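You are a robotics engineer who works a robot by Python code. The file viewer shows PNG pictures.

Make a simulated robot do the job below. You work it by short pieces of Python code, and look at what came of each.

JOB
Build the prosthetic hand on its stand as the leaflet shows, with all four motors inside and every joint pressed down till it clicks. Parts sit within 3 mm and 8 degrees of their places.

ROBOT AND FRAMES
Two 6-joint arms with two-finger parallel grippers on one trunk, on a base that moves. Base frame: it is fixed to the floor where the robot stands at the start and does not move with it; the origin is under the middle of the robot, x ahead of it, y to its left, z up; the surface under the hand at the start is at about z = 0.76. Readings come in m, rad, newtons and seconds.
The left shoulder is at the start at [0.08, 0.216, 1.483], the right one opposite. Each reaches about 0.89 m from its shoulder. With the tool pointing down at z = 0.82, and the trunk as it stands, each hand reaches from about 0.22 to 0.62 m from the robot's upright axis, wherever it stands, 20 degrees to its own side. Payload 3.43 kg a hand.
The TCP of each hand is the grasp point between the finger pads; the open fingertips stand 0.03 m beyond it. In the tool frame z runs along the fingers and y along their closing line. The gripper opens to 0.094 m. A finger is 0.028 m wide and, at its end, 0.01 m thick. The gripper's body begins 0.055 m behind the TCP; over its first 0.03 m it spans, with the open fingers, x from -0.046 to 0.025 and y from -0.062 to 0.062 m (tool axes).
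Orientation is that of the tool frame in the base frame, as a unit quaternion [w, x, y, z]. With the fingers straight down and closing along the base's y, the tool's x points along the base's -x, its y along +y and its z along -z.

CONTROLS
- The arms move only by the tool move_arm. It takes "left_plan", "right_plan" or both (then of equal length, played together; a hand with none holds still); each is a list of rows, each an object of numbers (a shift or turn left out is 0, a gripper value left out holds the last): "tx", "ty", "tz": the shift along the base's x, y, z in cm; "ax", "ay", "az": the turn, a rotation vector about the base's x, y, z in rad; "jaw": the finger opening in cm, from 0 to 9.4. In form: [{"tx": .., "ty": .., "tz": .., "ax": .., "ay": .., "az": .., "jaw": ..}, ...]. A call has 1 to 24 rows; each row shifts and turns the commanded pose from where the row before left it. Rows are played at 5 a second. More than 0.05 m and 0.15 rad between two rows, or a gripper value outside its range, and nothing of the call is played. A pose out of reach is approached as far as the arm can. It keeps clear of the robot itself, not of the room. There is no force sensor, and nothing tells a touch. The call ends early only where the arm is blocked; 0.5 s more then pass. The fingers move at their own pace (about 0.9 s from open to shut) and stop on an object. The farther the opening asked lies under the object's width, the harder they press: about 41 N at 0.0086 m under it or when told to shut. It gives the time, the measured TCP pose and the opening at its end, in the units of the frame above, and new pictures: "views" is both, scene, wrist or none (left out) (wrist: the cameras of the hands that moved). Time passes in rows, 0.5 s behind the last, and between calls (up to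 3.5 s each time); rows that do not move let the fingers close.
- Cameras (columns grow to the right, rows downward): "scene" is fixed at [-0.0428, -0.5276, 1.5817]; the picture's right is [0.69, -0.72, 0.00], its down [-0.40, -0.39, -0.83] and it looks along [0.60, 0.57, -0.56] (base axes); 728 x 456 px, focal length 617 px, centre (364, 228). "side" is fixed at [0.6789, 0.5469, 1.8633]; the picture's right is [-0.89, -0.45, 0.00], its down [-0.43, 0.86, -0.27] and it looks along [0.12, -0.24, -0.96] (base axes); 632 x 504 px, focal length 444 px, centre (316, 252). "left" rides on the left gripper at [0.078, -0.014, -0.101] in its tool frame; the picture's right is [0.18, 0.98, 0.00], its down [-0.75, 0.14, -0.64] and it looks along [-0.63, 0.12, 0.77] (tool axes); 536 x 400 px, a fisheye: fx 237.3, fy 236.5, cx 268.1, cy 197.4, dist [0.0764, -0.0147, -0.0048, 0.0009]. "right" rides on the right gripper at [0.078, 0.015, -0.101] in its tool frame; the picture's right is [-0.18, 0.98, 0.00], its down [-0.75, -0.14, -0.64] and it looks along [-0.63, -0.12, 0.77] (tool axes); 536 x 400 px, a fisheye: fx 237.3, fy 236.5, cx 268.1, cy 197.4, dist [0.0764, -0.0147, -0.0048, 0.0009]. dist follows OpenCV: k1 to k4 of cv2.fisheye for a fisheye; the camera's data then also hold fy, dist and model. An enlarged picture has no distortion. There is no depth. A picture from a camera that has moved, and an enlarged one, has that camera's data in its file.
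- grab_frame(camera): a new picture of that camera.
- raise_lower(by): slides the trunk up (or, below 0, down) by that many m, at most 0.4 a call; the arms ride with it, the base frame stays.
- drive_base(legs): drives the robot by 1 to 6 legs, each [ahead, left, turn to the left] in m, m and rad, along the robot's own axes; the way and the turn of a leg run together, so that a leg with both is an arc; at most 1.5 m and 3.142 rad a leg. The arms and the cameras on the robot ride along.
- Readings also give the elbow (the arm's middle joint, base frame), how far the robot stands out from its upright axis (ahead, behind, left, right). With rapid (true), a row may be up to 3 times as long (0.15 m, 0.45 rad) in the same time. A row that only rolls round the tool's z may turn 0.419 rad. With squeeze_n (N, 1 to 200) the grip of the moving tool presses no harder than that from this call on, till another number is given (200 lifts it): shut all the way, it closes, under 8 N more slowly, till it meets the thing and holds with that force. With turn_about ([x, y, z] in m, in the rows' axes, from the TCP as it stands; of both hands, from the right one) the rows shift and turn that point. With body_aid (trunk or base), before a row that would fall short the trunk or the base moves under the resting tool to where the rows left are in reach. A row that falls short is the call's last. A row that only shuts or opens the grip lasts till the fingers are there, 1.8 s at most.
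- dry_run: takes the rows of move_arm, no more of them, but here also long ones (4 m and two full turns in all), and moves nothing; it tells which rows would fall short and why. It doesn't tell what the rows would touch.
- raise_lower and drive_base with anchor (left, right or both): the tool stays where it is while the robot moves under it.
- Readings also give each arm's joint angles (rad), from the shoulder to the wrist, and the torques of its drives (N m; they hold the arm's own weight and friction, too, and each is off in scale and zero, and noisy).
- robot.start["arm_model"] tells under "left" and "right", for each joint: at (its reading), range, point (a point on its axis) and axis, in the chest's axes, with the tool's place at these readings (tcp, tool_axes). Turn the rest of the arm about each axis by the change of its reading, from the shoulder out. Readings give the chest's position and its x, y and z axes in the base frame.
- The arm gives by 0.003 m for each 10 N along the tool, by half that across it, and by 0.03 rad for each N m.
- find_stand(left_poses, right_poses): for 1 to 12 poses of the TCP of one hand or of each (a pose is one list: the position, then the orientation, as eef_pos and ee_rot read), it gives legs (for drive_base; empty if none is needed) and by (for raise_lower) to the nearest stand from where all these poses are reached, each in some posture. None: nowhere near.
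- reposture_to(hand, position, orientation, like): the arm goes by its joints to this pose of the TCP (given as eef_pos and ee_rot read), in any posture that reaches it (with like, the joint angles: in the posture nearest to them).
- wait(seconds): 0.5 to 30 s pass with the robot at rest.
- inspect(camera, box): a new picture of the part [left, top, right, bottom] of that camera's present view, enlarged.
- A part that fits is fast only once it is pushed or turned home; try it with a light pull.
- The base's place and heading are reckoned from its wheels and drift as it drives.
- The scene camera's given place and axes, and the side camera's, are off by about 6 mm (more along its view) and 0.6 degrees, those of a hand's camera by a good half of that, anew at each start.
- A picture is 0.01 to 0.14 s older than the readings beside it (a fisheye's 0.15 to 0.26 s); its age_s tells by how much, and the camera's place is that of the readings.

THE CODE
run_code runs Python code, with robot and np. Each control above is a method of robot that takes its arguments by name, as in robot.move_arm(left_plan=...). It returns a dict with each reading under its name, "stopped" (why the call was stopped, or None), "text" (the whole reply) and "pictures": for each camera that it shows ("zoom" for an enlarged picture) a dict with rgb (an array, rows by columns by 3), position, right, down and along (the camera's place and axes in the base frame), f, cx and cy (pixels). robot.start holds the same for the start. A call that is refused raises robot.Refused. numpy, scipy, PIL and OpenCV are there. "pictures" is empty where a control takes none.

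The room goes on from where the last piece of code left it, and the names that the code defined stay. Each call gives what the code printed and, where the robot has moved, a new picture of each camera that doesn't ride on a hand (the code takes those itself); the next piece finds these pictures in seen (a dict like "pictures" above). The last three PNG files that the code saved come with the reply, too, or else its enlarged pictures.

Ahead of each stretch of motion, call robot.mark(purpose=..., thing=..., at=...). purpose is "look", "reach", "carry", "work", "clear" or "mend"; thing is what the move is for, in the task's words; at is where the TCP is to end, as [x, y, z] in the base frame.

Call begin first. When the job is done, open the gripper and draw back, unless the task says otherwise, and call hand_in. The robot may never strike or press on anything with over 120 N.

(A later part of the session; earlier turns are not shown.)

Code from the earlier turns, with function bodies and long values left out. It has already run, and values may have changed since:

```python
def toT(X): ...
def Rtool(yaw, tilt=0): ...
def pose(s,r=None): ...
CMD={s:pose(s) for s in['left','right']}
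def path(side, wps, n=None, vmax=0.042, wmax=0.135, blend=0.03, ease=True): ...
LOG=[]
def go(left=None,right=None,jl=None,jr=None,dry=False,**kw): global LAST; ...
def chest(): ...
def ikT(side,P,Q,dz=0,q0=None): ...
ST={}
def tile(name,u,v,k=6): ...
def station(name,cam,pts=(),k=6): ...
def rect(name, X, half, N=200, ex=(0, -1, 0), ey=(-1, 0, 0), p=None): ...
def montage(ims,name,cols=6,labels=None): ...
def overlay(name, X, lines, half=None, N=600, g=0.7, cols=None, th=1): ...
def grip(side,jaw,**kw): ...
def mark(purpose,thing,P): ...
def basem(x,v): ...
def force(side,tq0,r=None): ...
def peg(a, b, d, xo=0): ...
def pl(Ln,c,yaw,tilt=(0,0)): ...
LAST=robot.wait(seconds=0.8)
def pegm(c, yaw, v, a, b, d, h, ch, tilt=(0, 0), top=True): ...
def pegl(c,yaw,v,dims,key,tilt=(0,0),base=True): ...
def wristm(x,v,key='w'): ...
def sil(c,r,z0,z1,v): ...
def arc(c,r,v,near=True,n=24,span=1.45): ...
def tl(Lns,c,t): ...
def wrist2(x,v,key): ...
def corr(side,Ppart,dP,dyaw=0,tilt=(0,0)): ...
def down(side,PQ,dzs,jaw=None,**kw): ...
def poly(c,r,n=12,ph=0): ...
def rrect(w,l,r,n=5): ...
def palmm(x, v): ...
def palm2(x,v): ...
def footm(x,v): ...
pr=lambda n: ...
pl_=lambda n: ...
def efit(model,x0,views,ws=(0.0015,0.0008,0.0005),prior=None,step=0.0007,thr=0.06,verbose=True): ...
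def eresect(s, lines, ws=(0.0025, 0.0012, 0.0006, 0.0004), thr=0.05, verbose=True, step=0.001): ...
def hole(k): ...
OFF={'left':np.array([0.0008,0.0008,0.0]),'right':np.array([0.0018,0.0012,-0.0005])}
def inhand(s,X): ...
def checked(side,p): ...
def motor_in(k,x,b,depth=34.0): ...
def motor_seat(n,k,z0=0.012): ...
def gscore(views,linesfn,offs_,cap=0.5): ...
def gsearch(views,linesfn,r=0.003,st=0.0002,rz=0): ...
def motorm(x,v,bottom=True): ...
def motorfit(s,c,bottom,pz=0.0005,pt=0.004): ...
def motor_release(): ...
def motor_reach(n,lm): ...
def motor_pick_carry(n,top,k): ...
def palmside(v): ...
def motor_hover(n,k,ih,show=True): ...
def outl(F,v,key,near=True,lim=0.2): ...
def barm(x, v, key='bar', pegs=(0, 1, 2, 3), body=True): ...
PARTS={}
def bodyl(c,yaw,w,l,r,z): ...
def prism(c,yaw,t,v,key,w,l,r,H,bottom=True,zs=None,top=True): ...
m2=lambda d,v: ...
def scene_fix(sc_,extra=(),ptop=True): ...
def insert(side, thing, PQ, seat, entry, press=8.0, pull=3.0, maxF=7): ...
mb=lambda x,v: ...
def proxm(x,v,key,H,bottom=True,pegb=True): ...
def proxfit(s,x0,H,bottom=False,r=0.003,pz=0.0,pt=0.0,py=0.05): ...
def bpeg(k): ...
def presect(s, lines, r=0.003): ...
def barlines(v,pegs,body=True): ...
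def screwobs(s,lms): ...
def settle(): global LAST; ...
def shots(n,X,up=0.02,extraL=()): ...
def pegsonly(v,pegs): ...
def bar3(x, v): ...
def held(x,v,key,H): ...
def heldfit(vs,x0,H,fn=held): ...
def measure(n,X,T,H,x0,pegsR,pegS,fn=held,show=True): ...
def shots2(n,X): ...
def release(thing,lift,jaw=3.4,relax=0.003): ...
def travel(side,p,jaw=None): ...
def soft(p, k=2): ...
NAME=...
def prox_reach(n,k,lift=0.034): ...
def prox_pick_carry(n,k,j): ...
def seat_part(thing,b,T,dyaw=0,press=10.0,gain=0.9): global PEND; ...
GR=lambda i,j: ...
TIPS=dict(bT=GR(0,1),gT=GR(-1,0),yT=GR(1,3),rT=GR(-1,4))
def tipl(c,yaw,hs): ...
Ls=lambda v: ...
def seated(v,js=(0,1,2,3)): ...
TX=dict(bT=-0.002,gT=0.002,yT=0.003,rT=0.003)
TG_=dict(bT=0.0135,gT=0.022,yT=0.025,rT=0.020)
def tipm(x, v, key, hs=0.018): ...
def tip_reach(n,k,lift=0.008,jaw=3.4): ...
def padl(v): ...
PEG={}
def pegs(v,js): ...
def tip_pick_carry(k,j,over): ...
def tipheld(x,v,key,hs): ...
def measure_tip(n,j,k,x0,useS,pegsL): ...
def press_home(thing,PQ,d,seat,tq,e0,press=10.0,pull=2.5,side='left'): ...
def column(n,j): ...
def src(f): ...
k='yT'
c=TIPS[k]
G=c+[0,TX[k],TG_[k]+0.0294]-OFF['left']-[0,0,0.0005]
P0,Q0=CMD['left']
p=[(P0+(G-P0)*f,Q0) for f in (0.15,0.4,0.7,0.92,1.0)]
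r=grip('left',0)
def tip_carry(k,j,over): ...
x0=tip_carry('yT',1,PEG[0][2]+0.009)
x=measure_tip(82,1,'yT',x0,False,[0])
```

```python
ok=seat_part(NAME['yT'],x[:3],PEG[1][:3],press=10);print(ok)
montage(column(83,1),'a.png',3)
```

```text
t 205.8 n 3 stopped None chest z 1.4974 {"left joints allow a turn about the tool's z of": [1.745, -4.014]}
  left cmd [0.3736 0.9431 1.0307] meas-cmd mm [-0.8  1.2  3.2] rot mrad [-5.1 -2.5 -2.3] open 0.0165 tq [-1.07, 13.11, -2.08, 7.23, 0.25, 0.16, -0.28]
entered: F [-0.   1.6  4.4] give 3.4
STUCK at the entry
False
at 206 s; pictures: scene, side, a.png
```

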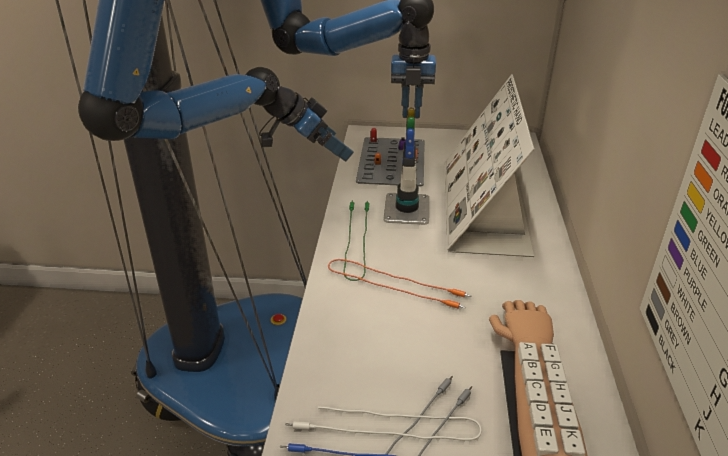

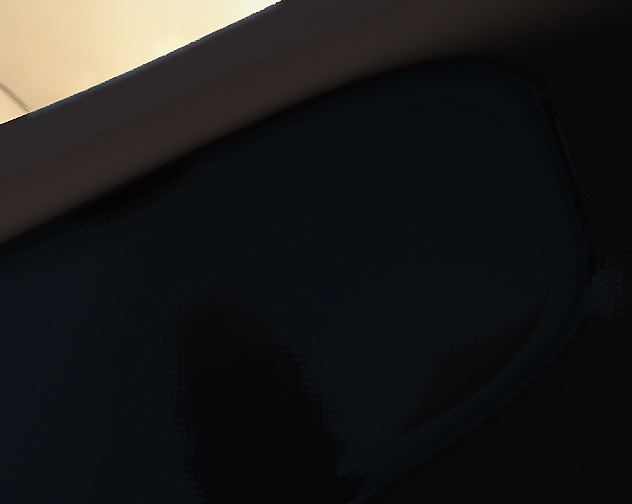

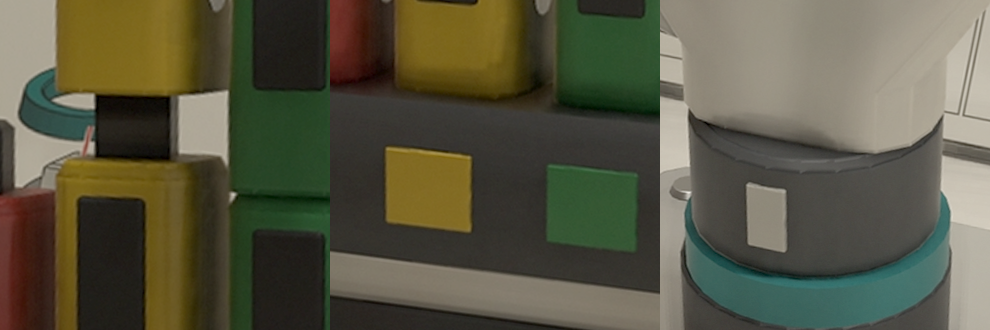

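```python
x2=measure_tip(84,1,'yT',np.r_[PEG[1][:3]+[0,0,0.0072],PEG[1][3],0,0],False,[0]);print(PEND)
```

```text
R84 d [ 0.1 -1.9 -0.5 -0.9  1.  -2.5] 192 188
L84 d [ 1.5 -1.2  0.6 -0.9 -1.8  0.4] 69 68
search [0.6 0.4 0.6] 105.5 next 104.4
{'L84': (28, 21), 'R84': (120, 103)}
[0.3759 0.9416 0.9763 0.0294 0.0005 0.0003] 1.69 foot-peg [1.  0.5 7.9]
{'tq': array([-0.66, 15.23, -2.39,  8.2 , -0.12, -0.01, -0.19]), 'e0': np.float64(-0.27906277542588676), 'seat': np.float64(12.529960952007091), 'z0': np.float64(1.0392790627754258), 'thing': 'yellow fingertip'}
at 206 s; pictures: b.png
```

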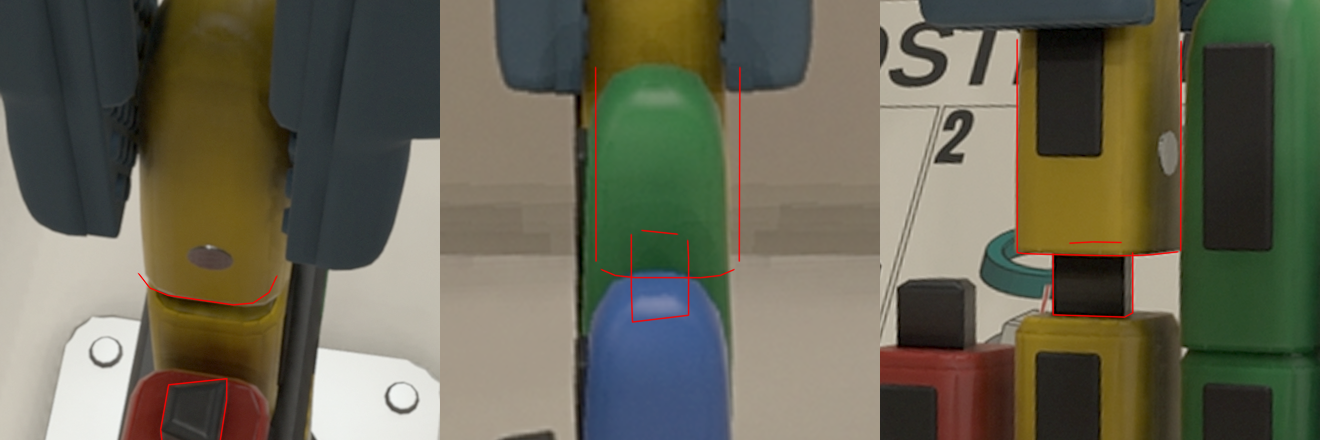

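```python
P,Q=CMD['left'];d0=(PEND['z0']-P[2])*1000
PQ=(np.array([P[0]-0.0002,P[1]+0.0002,PEND['z0']]),Q)
ok=press_home(NAME['yT'],PQ,d0,PEND['seat'],PEND['tq'],PEND['e0'],press=10);print(ok)
montage(column(85,1),'a.png',3)
```

```text
t 207.0 n 6 stopped None chest z 1.4979 {"left joints allow a turn about the tool's z of": [1.745, -4.014]}
  left cmd [0.3734 0.9433 1.0167] meas-cmd mm [0.1 0.6 9.2] rot mrad [ -3.8 -11.4  -2.3] open 0.0165 tq [-1.35, 5.61, -1.78, 1.52, 0.55, 0.26, -0.27]
pressed: F [-0.2  3.  23. ] give 9.4 -> rests at descent 13.1 of 12.5
t 208.0 n 4 stopped None chest z 1.4973 {"left joints allow a turn about the tool's z of": [1.745, -4.014]}
  left cmd [0.3734 0.9433 1.0289] meas-cmd mm [0.7 0.  1.4] rot mrad [-4.4 -0.6 -2.3] open 0.0166 tq [-0.96, 15.63, -2.22, 9.36, 0.01, 0.05, -0.2]
pulled: F [ 0.3  0.6 -2.6] give 1.6
False
at 208 s; pictures: scene, side, a.png
```

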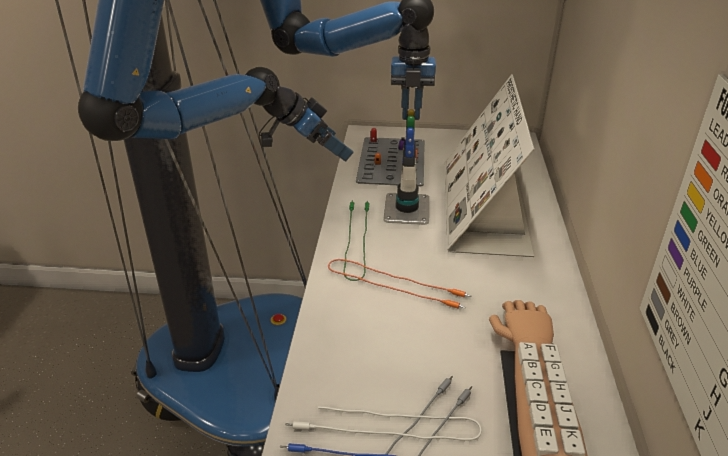

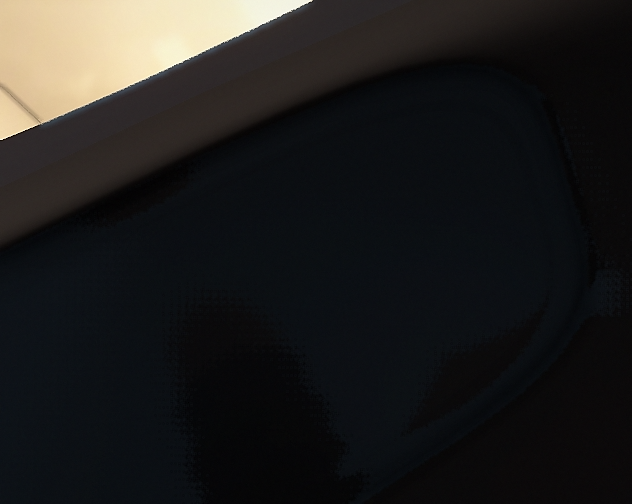

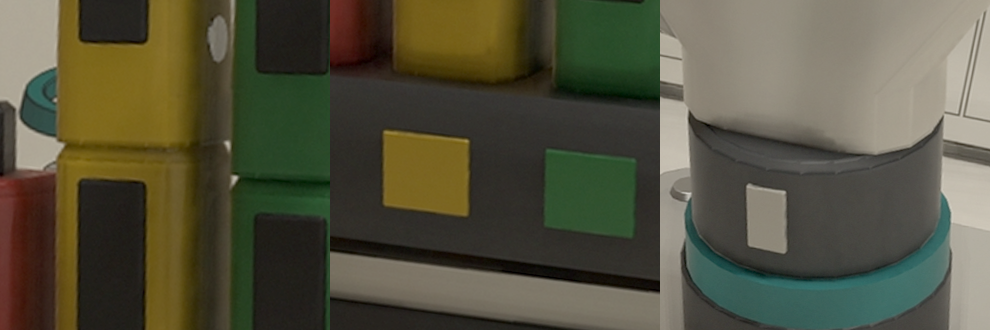

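```python
print(len(LOG))
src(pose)
def poseR(side,r):
    return pose(side,r) if 'r' in pose.__code__.co_varnames[:pose.__code__.co_argcount] else None
prev=None
for i,(cm,r) in enumerate(LOG):
    if r['t']<85: continue
    P=cm['left'][0]
    if abs(P[0]-0.375)<0.02 and abs(P[1]-0.93)<0.06:
        m=toT(np.array(r['left_eef_pos'])) if 'left_eef_pos' in r else None
        tq=r['left_joint torques']
        print(i,r['t'],np.round(P,4),'meas-cmd',np.round((m-P)*1000,1),'measz',round(m[2],4),'open',r['left_opening'],'tq',tq[1],tq[3])
```

```text
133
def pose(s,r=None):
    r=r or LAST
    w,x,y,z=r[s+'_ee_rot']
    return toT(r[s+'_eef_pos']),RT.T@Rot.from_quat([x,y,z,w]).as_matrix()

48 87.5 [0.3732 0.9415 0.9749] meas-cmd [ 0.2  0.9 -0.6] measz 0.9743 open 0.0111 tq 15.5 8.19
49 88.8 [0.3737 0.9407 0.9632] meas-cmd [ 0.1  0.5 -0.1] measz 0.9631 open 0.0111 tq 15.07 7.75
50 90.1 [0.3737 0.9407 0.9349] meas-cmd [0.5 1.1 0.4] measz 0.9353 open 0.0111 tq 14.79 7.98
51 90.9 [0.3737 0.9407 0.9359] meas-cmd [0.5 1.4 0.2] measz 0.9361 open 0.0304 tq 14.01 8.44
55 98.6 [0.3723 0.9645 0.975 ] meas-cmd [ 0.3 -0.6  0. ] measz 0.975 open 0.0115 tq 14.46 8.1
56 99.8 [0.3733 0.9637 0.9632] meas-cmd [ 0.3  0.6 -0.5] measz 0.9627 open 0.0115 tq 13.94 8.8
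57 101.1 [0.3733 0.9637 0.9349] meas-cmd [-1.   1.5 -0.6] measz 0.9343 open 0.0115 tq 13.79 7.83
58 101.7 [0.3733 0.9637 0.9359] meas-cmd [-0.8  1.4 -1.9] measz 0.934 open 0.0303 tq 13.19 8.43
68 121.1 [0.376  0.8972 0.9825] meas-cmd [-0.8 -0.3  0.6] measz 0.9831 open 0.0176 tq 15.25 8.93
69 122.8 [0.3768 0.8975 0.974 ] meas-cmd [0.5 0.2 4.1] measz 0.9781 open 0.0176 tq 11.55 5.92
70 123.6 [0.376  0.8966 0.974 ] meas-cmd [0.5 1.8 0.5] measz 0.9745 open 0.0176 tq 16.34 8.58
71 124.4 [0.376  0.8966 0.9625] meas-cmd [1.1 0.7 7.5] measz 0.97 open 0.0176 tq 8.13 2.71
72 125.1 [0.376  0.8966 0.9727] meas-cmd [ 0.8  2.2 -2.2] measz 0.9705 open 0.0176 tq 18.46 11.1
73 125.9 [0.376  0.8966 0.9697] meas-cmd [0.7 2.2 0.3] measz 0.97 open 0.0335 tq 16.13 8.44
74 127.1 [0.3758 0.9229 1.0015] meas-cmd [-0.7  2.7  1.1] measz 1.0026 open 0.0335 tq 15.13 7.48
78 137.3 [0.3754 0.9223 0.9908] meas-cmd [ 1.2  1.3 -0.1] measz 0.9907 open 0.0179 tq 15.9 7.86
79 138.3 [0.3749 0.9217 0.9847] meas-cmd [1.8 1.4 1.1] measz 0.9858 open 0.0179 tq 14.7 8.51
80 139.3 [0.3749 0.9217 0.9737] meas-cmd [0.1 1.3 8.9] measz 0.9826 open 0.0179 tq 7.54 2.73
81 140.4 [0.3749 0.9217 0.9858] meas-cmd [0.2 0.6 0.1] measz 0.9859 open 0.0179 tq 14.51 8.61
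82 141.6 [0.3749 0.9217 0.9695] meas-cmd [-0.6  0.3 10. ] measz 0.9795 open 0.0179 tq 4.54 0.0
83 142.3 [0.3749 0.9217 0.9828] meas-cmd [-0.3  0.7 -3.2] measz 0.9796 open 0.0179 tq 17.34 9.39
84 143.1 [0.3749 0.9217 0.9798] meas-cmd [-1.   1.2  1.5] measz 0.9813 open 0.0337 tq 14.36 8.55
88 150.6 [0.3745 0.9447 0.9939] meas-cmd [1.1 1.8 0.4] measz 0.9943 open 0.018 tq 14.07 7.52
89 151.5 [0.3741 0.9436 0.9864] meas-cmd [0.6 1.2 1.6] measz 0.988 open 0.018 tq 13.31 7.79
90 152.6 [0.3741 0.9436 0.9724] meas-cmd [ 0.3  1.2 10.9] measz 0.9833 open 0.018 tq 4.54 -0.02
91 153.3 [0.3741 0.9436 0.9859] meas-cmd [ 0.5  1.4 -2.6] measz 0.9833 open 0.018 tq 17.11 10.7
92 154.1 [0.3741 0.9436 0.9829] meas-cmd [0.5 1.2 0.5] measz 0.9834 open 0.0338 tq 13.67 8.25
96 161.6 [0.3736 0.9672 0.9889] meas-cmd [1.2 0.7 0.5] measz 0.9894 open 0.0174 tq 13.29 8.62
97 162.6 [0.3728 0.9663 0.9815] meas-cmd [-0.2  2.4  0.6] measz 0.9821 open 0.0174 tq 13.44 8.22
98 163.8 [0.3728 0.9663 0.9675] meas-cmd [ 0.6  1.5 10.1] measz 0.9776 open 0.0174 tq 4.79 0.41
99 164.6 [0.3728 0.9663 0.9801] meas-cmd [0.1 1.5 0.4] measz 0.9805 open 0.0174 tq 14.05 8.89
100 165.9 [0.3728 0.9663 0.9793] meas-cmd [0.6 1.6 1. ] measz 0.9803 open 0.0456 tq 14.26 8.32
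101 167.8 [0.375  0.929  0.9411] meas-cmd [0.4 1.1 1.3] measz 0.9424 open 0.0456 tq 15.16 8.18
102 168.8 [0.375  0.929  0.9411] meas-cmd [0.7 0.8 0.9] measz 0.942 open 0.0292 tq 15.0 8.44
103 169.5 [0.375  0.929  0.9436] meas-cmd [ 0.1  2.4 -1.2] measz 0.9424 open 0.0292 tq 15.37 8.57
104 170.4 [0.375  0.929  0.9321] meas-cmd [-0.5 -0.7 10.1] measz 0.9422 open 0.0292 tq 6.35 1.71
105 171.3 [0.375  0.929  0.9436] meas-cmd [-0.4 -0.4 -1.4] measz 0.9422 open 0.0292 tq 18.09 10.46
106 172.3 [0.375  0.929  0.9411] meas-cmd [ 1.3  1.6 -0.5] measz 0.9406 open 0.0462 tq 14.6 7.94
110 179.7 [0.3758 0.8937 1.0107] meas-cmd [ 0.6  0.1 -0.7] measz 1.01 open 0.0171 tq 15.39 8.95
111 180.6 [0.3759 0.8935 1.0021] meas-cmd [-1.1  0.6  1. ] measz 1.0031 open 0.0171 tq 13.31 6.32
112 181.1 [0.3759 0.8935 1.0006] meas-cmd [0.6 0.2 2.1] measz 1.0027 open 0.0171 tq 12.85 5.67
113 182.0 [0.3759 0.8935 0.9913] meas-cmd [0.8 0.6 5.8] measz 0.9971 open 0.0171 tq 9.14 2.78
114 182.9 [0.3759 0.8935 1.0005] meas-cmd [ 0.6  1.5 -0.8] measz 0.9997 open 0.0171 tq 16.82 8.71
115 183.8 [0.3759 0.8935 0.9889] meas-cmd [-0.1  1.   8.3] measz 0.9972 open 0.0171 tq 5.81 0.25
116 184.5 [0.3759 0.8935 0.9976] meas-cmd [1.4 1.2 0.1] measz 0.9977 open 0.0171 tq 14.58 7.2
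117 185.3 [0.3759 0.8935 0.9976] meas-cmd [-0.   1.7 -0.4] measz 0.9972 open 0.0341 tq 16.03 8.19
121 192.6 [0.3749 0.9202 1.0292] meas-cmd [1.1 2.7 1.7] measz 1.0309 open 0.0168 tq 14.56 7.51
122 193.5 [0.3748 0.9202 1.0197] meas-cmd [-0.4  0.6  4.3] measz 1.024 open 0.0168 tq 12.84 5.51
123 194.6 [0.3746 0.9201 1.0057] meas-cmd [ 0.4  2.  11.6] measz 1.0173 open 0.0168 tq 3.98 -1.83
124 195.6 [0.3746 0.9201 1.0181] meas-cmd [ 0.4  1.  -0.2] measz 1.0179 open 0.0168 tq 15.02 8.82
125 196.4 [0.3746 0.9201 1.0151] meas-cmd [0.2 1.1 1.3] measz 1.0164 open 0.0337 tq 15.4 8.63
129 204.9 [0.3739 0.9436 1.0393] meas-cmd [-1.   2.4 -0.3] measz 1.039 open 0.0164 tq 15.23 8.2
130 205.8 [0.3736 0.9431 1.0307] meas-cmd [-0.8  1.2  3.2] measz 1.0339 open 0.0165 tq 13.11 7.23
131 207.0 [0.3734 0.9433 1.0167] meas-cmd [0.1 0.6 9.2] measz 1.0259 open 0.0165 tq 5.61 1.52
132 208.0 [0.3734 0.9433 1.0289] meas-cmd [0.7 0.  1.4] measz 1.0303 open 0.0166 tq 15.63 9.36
at 208 s; pictures: none, as the robot has not moved
```

```python
P,Q=CMD['left'];tq=PEND['tq'].copy();mark('mend','knuckle bar',np.array([P[0],P[1],1.0256]))
Z=lambda zs:[(np.array([P[0],P[1],z]),Q) for z in zs]
go(left=Z([1.025,1.021,1.017,1.0135,1.0135]));print(force('left',tq))
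ims=column(86,1)
go(left=Z([1.020,1.025,1.0275,1.029,1.029,1.029]));print(force('left',tq))
ims+=column(87,1)
montage(ims,'a.png',3)
```

```text
t 209.3 n 5 stopped None chest z 1.4971 {"left joints allow a turn about the tool's z of": [1.745, -4.014]}
  left cmd [0.3734 0.9433 1.0135] meas-cmd mm [-0.   0.4 12.6] rot mrad [ -5.7 -10.8  -0.4] open 0.0167 tq [-2.1, 3.11, -2.05, -0.78, 0.43, 0.4, -0.15]
[-0.9  3.7 30.4]
t 210.6 n 6 stopped None chest z 1.4976 {"left joints allow a turn about the tool's z of": [1.745, -4.014]}
  left cmd [0.3734 0.9433 1.029 ] meas-cmd mm [1.8 1.9 0.3] rot mrad [-5.  -2.5 -0.4] open 0.0166 tq [-0.77, 15.23, -2.05, 8.46, -0.15, 0.11, -0.21]
[-0.4  0.2 -0.2]
at 211 s; pictures: scene, side, a.png
```

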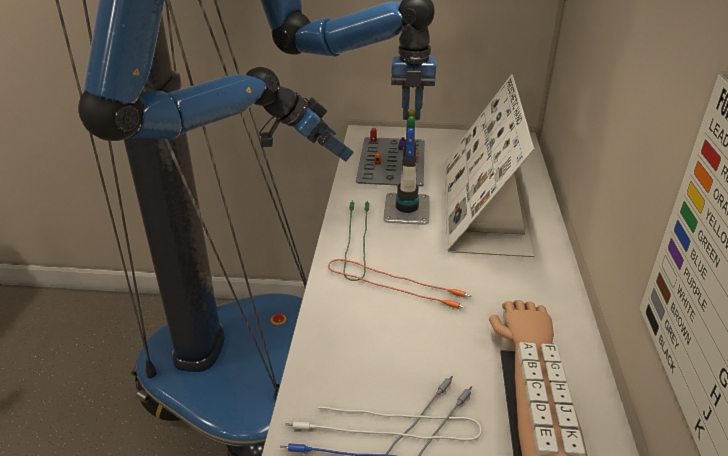

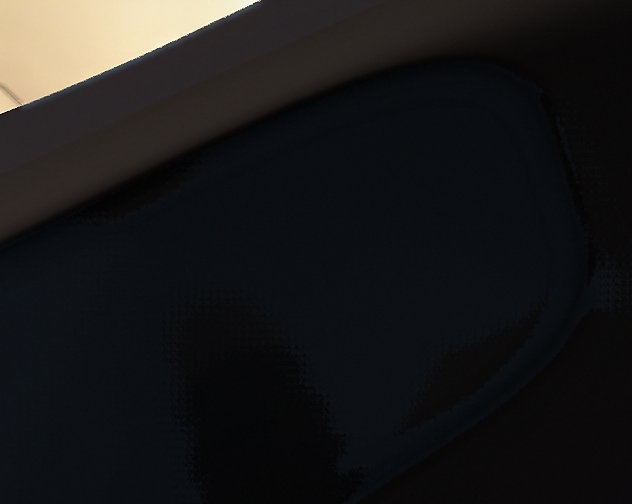

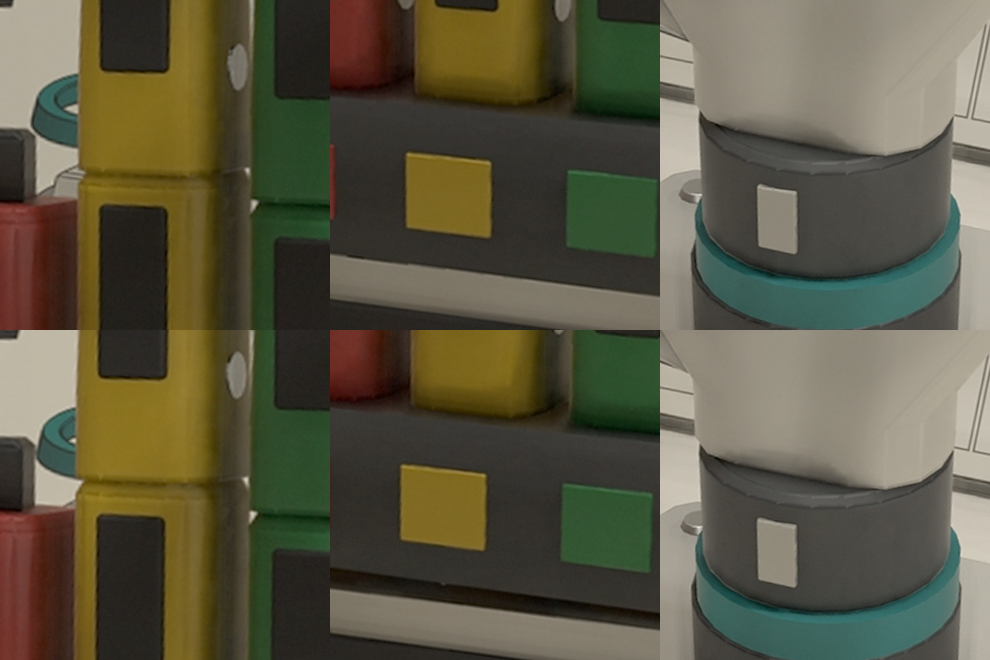

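```python
mark('mend','knuckle bar',np.array([P[0],P[1],1.0256]))
go(left=Z([1.025,1.021,1.017,1.0135,1.0135,1.0135]));print(force('left',tq))
ims=column(88,1)
go(left=Z([1.019,1.024,1.026,1.0274,1.0274,1.0274]));print(force('left',tq))
ims+=column(89,1)
montage(ims,'a.png',3)
```

```text
t 211.9 n 6 stopped None chest z 1.4977 {"left joints allow a turn about the tool's z of": [1.745, -4.014]}
  left cmd [0.3734 0.9433 1.0135] meas-cmd mm [ 0.3  2.  12.4] rot mrad [ -6.3 -12.7  -0.4] open 0.0164 tq [-2.07, 2.48, -2.08, -1.39, 0.67, 0.32, -0.19]
[-0.5  4.2 32. ]
t 213.2 n 6 stopped None chest z 1.4965 {"left joints allow a turn about the tool's z of": [1.745, -4.014]}
  left cmd [0.3734 0.9433 1.0274] meas-cmd mm [0.3 1.1 1.4] rot mrad [-2.5 -1.3 -0.4] open 0.0165 tq [-0.49, 15.25, -2.05, 8.38, -0.11, 0.1, -0.17]
[-0.5  0.  -0.1]
at 213 s; pictures: scene, side, a.png
```

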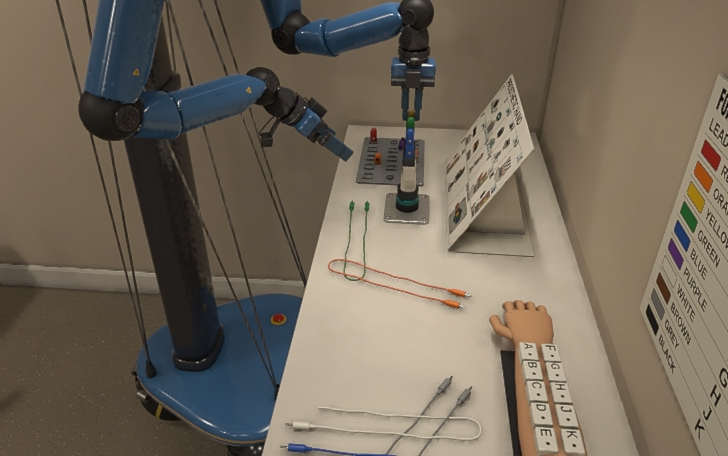

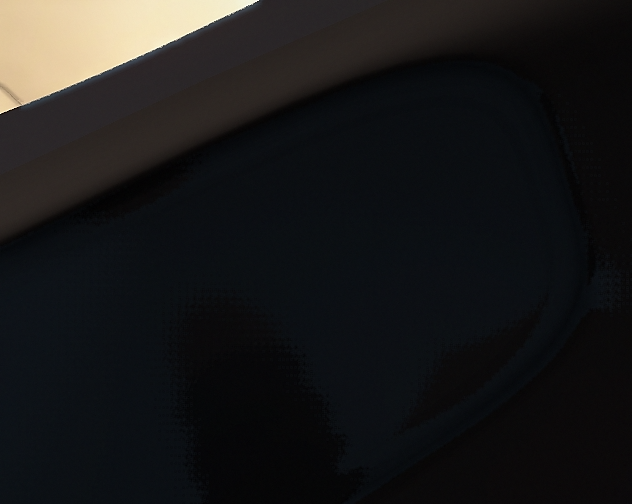

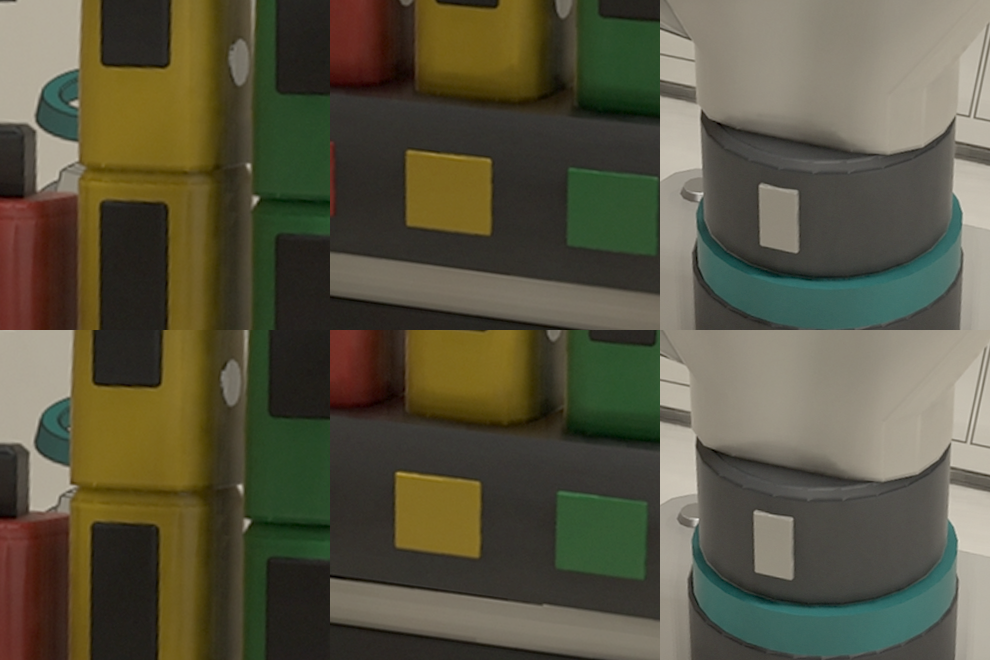

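```python
release(NAME['yT'],0.008,relax=0.0025)
im,okk=tip_reach(90,'rT');print(okk)
montage([im]+column(90,1),'a.png',4)
c,Rc=chest();print(c)
for th in (50,60,70,75):
    print(th,ikT('left',[0.3755,0.928+0.0294*np.sin(np.radians(th)),0.919+0.0294*np.cos(np.radians(th))],Rtool(92.4,th)))
print([ (j['range']) for j in robot.start['arm_model']['left']['joints']] if 'joints' in robot.start['arm_model']['left'] else robot.start['arm_model']['left'])
```

```text
t 214.1 n 1 stopped None chest z 1.4966 {"left joints allow a turn about the tool's z of": [1.745, -4.014]}
  left cmd [0.3734 0.9433 1.0249] meas-cmd mm [1.  0.8 1.5] rot mrad [-2.5 -1.3 -0.4] open 0.0334 tq [-0.6, 14.16, -2.0, 8.14, -0.08, 0.09, -0.18]
t 217.2 n 14 stopped None chest z 1.4966 {"left joints allow a turn about the tool's z of": [0.698, -5.061]}
  left cmd [0.2552 1.2846 0.8494] meas-cmd mm [0.3 0.5 0.7] rot mrad [ 0.6  1.9 -2.6] open 0.0334 tq [-1.0, 9.11, -1.83, 8.44, -0.17, 0.05, -0.12]
search [-0.2  2.2  0. ] 61.4 next 60.9
rT moved mm [-0.2  2.2  0. ]
True
[-0.0882  0.8739  1.4966]
50 (array([ 0.02,  0.09,  1.37,  0.88, -1.5 , -1.65]), np.float64(0.0))
60 (array([ 0.08,  0.12,  1.23,  1.05, -1.51, -1.79]), np.float64(0.0))
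70 (array([ 0.13,  0.18,  1.03,  1.21, -1.54, -1.95]), np.float64(0.0))
75 (array([ 0.14,  0.22,  0.9 ,  1.28, -1.56, -2.04]), np.float64(0.0))
{'at': [0.23527, 0.38834, 0.0, 1.55683, 0.0, -1.94517, -0.23527], 'range': [[-1.8675, 1.8675], [-1.15192, 2.16421], [0.0, 0.0], [0.03491, 2.56563], [-2.86234, 2.86234], [-2.00713, 2.00713], [-3.00197, 3.00197]], 'point': [[0.0796, 0.2156, 0.1021], [0.0796, 0.2156, 0.0002], [0.1196, 0.2252, -0.1004], [0.2464, 0.2556, -0.3212], [0.3516, 0.2808, -0.3184], [0.547, 0.3276, -0.2394], [0.547, 0.3276, -0.3094]], 'axis': [[-0.0003, 0.0, 1.0], [0.2331, -0.9724, 0.0], [0.0, 0.0, 0.0], [0.2331, -0.9724, 0.0], [-0.905, -0.217, -0.3659], [0.2331, -0.9724, 0.0], [-0.0002, -0.0001, 1.0]], 'slides': [False, False, False, False, False, False, False], 'tcp': [0.547, 0.3276, -0.4444], 'tool_axes': [[-1.0, -0.0001, -0.0002], [-0.0001, 1.0, 0.0001], [0.0002, 0.0001, -1.0]]}
at 217 s; pictures: scene, side, a.png
```

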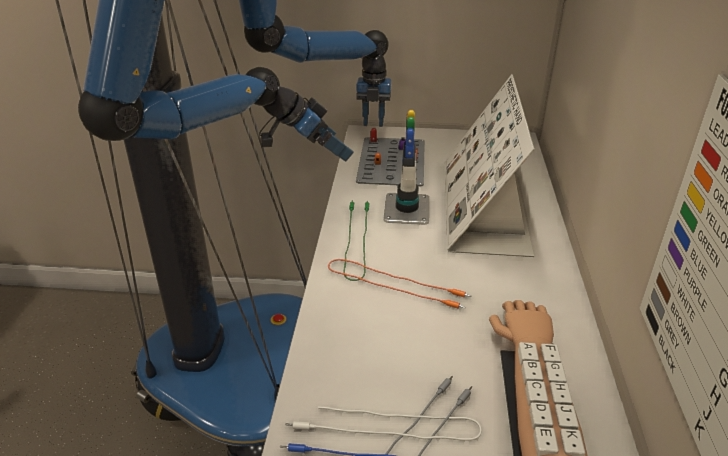

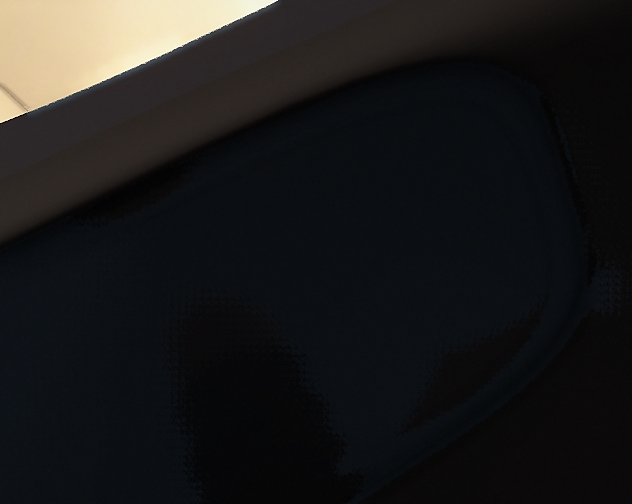

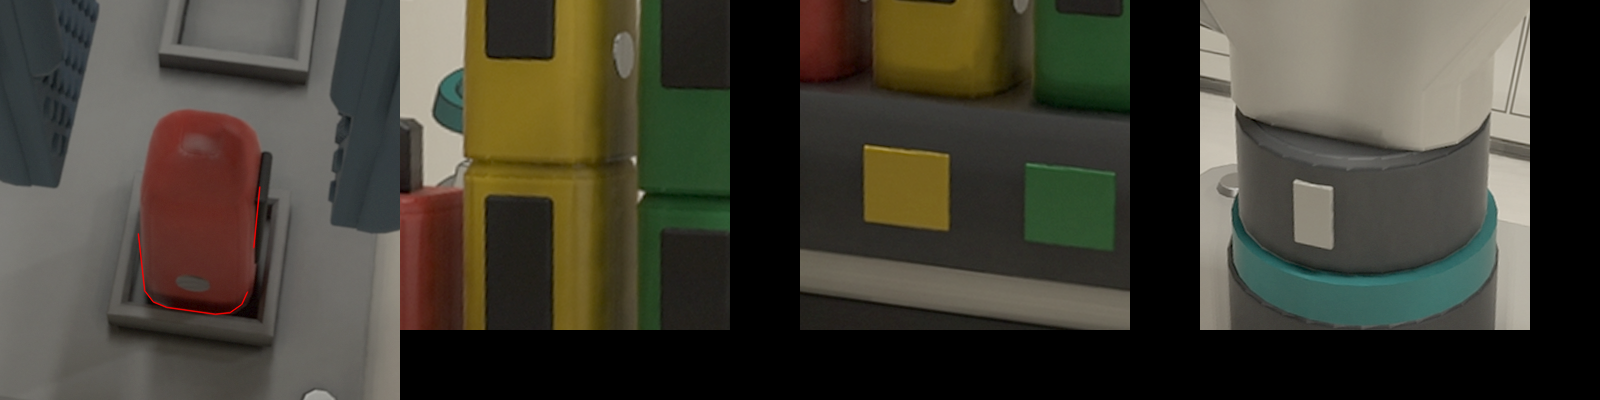

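```python
x0=tip_pick_carry('rT',0,PEG[0][2]+0.009)
x=measure_tip(91,0,'rT',x0,False,[])
```

```text
t 218.5 n 4 stopped None chest z 1.4966 {"left joints allow a turn about the tool's z of": [0.698, -5.061]}
  left cmd [0.2552 1.2846 0.8149] meas-cmd mm [ 0.7  0.7 -0. ] rot mrad [ 0.6  1.9 -2.6] open 0.0334 tq [-0.16, 9.83, -2.13, 8.42, -0.13, 0.12, -0.28]
t 219.2 n 1 stopped None chest z 1.4966 {"left joints allow a turn about the tool's z of": [0.698, -5.061]}
  left cmd [0.2552 1.2846 0.8149] meas-cmd mm [ 0.7  0.8 -0.3] rot mrad [ 0.6  1.9 -2.6] open 0.0166 tq [-0.67, 10.06, -2.06, 7.84, -0.14, 0.1, -0.19]
t 222.5 n 16 stopped None chest z 1.4966 {"left joints allow a turn about the tool's z of": [1.745, -4.189]}
  left cmd [0.3731 0.9661 1.0252] meas-cmd mm [-0.3  1.3  1.5] rot mrad [ 0.   0.  -3.7] open 0.0166 tq [-0.65, 13.47, -1.97, 8.66, -0.03, 0.11, -0.28]
R91 d [-0.5 -0.9 -0.7  0.1  1.3 -1.2] 151 151
L91 d [ 1.  -0.4  0.2 -0.2 -1.1  0.4] 53 49
search [0.2 0.6 0.6] 88.7 next 84.7
{'L91': (24, 22), 'R91': (92, 85)}
[0.3744 0.9643 0.9765 0.0454 0.0004 0.0003] 2.6 foot-peg [ 0.3  0.7 13.2]
at 223 s; pictures: scene, side, b.png
```

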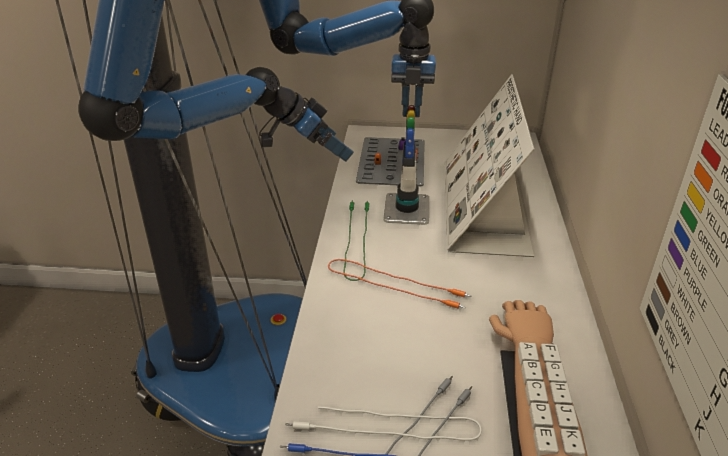

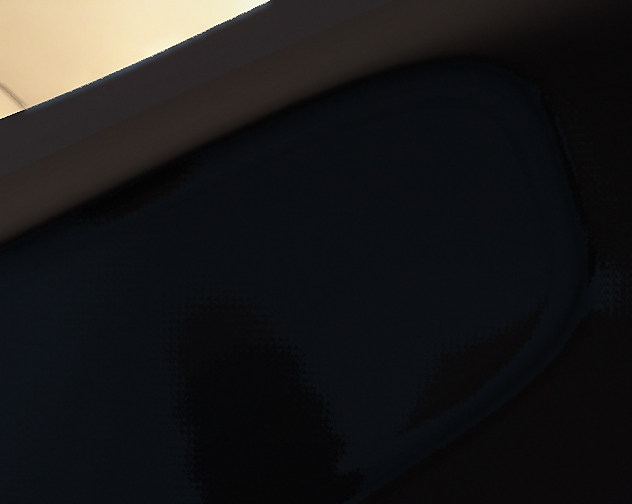

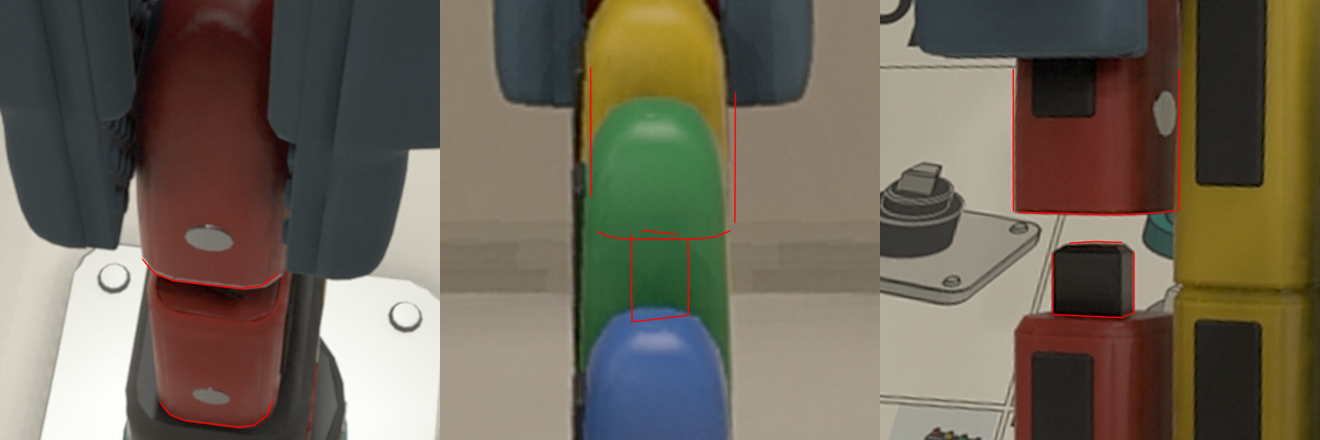

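```python
def seat_part(thing,b,T,dyaw=0,press=10.0,gain=0.9,pull=2.5):
    tq=np.array(LAST['left_joint torques']);e0=(pose('left')[0]-CMD['left'][0])[2]*1000
    give=lambda:round((pose('left')[0]-CMD['left'][0])[2]*1000-e0,1)
    d=T-b;PQ=corr('left',b,[d[0]*gain,d[1]*gain,0],dyaw);seat=-d[2]*1000;entry=seat-9.0
    global PEND;PEND=dict(tq=tq,e0=e0,seat=seat,z0=PQ[0][2],thing=thing)
    mark('carry',thing,PQ[0]-[0,0,seat/1000]);dd=entry+5.0
    down('left',PQ,[max(entry-1.5,0),entry+1.5,dd]);F=force('left',tq);print('entered: F',F,'give',give())
    if F[2]>8 and give()>2.5 or give()>4.5: print('STUCK at the entry');return False
    return press_home(thing,PQ,dd,seat,tq,e0,press,pull)
ok=seat_part(NAME['rT'],x[:3],PEG[0][:3],press=9.5,gain=0.7,pull=2.2);print(ok)
montage(column(92,0),'a.png',3)
```

```text
t 223.6 n 3 stopped None chest z 1.497 {"left joints allow a turn about the tool's z of": [1.745, -4.189]}
  left cmd [0.3729 0.9656 1.0161] meas-cmd mm [-0.2  1.8  3.3] rot mrad [-0.6 -1.9 -1.8] open 0.0166 tq [-0.51, 12.66, -1.52, 5.81, 0.2, 0.16, -0.24]
entered: F [-0.8  0.8  7. ] give 1.9
t 224.7 n 5 stopped None chest z 1.4977 {"left joints allow a turn about the tool's z of": [1.745, -4.189]}
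  left cmd [0.3729 0.9656 1.0026] meas-cmd mm [ 0.4  1.3 10.2] rot mrad [-0.6 -8.2 -3.7] open 0.0166 tq [-1.16, 3.7, -2.24, -0.41, 0.69, 0.61, -0.28]
pressed: F [-2.   3.4 29.1] give 8.8 -> rests at descent 13.9 of 13.2
t 225.7 n 4 stopped None chest z 1.4974 {"left joints allow a turn about the tool's z of": [1.745, -4.189]}
  left cmd [0.3729 0.9656 1.0139] meas-cmd mm [-0.7  1.   0.8] rot mrad [ 0.   0.  -8.1] open 0.0166 tq [-0.74, 14.25, -1.98, 9.16, -0.05, 0.12, -0.18]
pulled: F [-0.1  0.1 -1.7] give -0.7
False
at 226 s; pictures: scene, side, a.png
```

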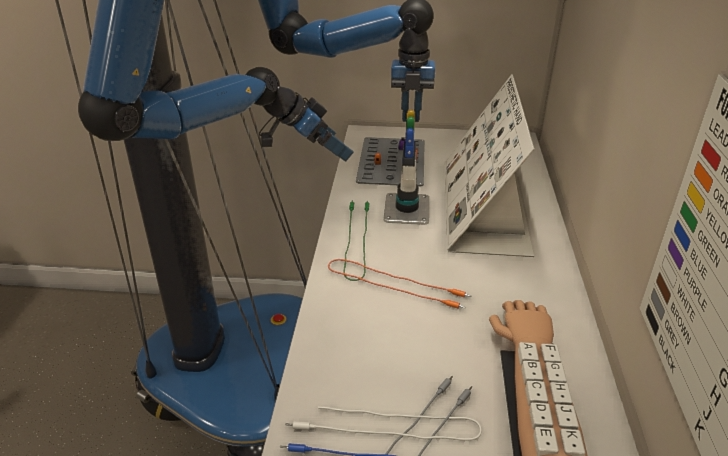

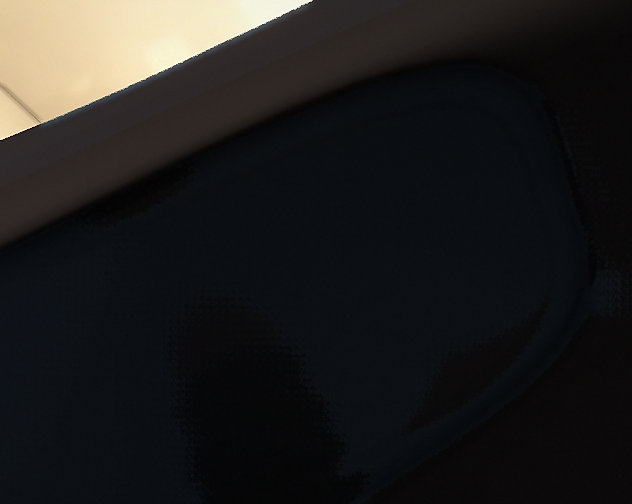

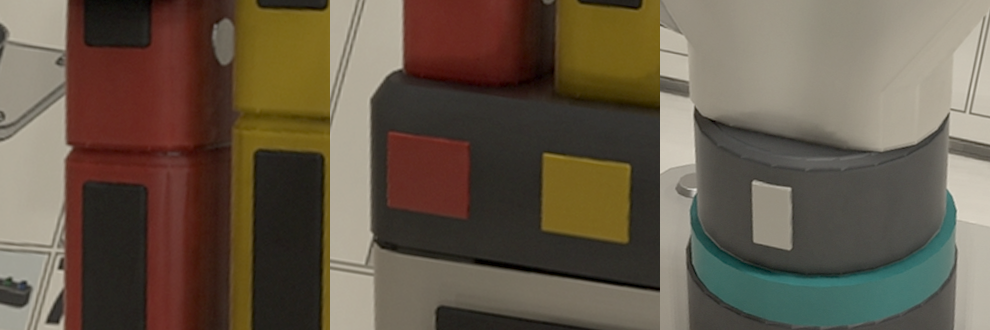

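```python
release(NAME['rT'],0.0,jaw=4.6,relax=0.002)
th=70;QB=Rtool(92.4,th);GB=np.array([0.3738,0.928+0.0294*np.sin(np.radians(th))-0.001,0.920+0.0294*np.cos(np.radians(th))])
P0,Q0=CMD['left']
p=soft(path('left',[((P0+GB)/2+[0,0.008,0.004],Rtool(92.4,th/2)),(GB,QB)],blend=0.02),1)
tops=np.array([[0.374,0.9727,1.0],[0.374,0.9636,1.007],[0.375,0.948,1.013],[0.375,0.941,1.017],[0.374,0.976,0.925]])
print([np.round(((tops-P_)@Q_)[:,2].min(),3) for P_,Q_ in p])
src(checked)
mark('mend','knuckle bar',GB)
travel('left',p,4.6)
L_,S_,R2=vs=shots(93,np.array([0.375,0.945,0.915]))
montage([overlay(s,np.array([0.375,0.945,0.915]),barlines(s,()),0.05,500) for s in vs],'b.png',3)
```

```text
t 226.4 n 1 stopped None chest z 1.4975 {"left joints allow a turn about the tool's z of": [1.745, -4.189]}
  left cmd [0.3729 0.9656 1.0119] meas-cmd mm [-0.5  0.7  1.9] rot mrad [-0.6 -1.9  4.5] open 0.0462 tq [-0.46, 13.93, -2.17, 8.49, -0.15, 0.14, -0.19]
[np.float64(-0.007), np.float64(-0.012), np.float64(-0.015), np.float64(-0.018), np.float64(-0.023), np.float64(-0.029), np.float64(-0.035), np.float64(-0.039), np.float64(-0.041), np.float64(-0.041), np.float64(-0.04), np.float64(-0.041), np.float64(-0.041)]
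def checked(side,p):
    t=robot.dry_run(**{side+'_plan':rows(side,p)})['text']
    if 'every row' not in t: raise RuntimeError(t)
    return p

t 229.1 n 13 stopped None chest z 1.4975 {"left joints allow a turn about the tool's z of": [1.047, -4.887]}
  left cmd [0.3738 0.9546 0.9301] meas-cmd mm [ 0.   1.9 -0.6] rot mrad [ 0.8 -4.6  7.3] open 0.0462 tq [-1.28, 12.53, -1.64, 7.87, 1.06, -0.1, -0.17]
at 229 s; pictures: scene, side, b.png
```

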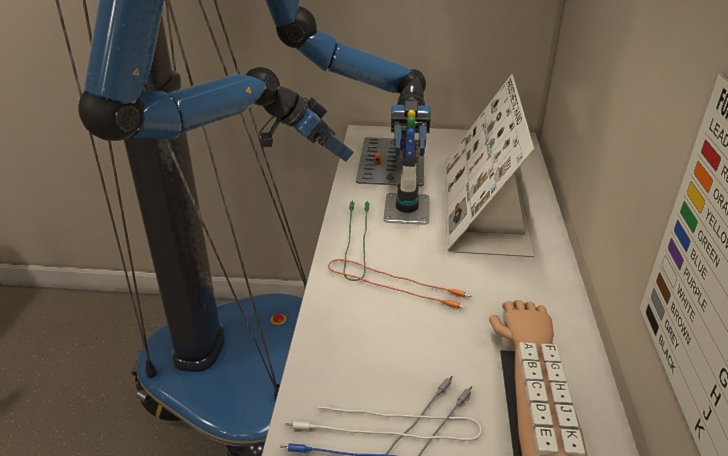

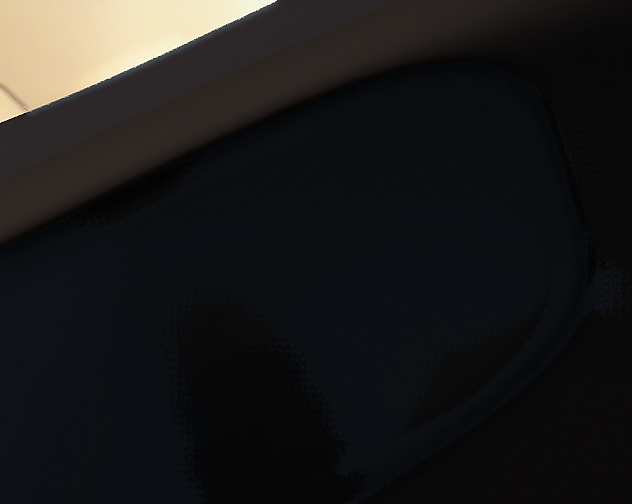

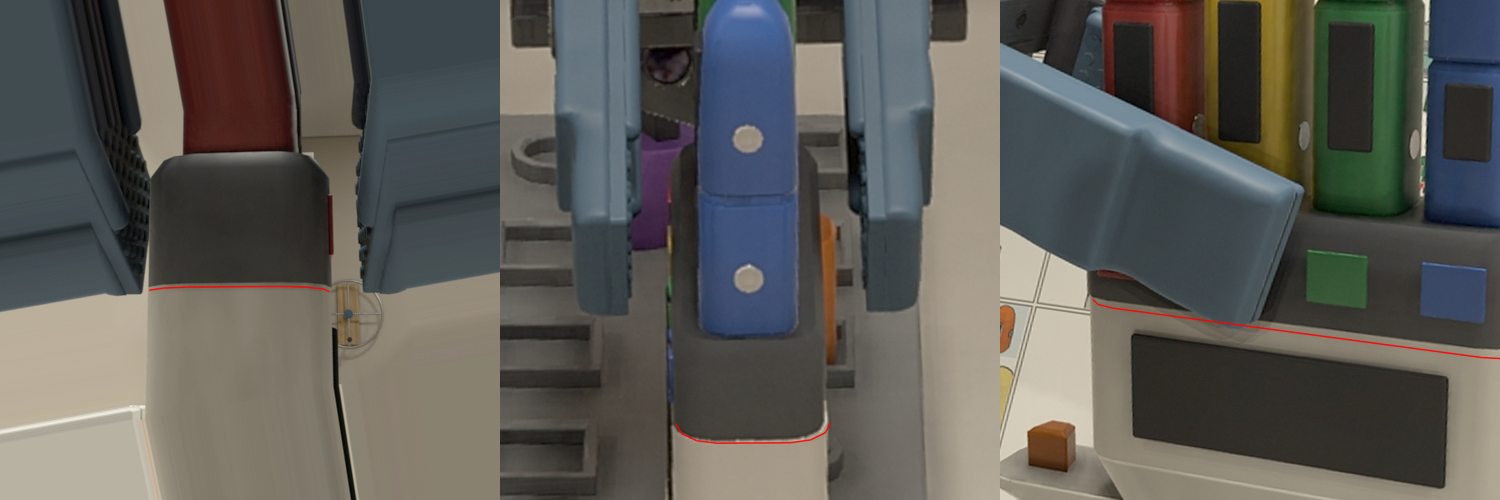

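```python
THP=np.array([0.373,0.994,0.868])
station('L93','left',[THP+[0,0,0.003]],k=5);station('R93','right',[THP+[0,0,0.003]],k=6)
tq=np.array(LAST['left_joint torques'])
P,Q=CMD['left'];P=P+[0.0004,0,0]
go(left=[(P,Q)],jl=0);print(force('left',tq))
tqg=np.array(LAST['left_joint torques']);PB=P.copy()
mark('mend','knuckle bar',P)
at_=lambda a:(PB+np.array([0,-0.2*max(a,0),-a])/1000,Q)
go(left=[at_(a) for a in (2,4,6,6)]);print(force('left',tq))
montage(column(94,1)+[overlay('L93',THP+[0,0,0.003],[],0.02,330),overlay('R93',THP+[0,0,0.003],[],0.02,330)],'a.png',5)
```

```text
t 230.1 n 1 stopped None chest z 1.4975 {"left joints allow a turn about the tool's z of": [1.047, -4.887]}
  left cmd [0.3742 0.9546 0.9301] meas-cmd mm [-0.   1.8 -1.1] rot mrad [ 0.8 -3.1 -1.5] open 0.0333 tq [-0.48, 13.64, -2.42, 7.1, 0.95, -0.12, -0.19]
[ 0.1 -2.   0.1]
t 231.0 n 4 stopped None chest z 1.4981 {"left joints allow a turn about the tool's z of": [1.047, -4.887]}
  left cmd [0.3742 0.9534 0.9241] meas-cmd mm [0.3 2.6 5.4] rot mrad [-3.1 -2.3  1.9] open 0.0333 tq [-1.66, 7.54, -2.16, 3.15, -1.54, 0.85, -0.47]
[ 0.3  1.1 15.1]
at 231 s; pictures: scene, side, a.png
```

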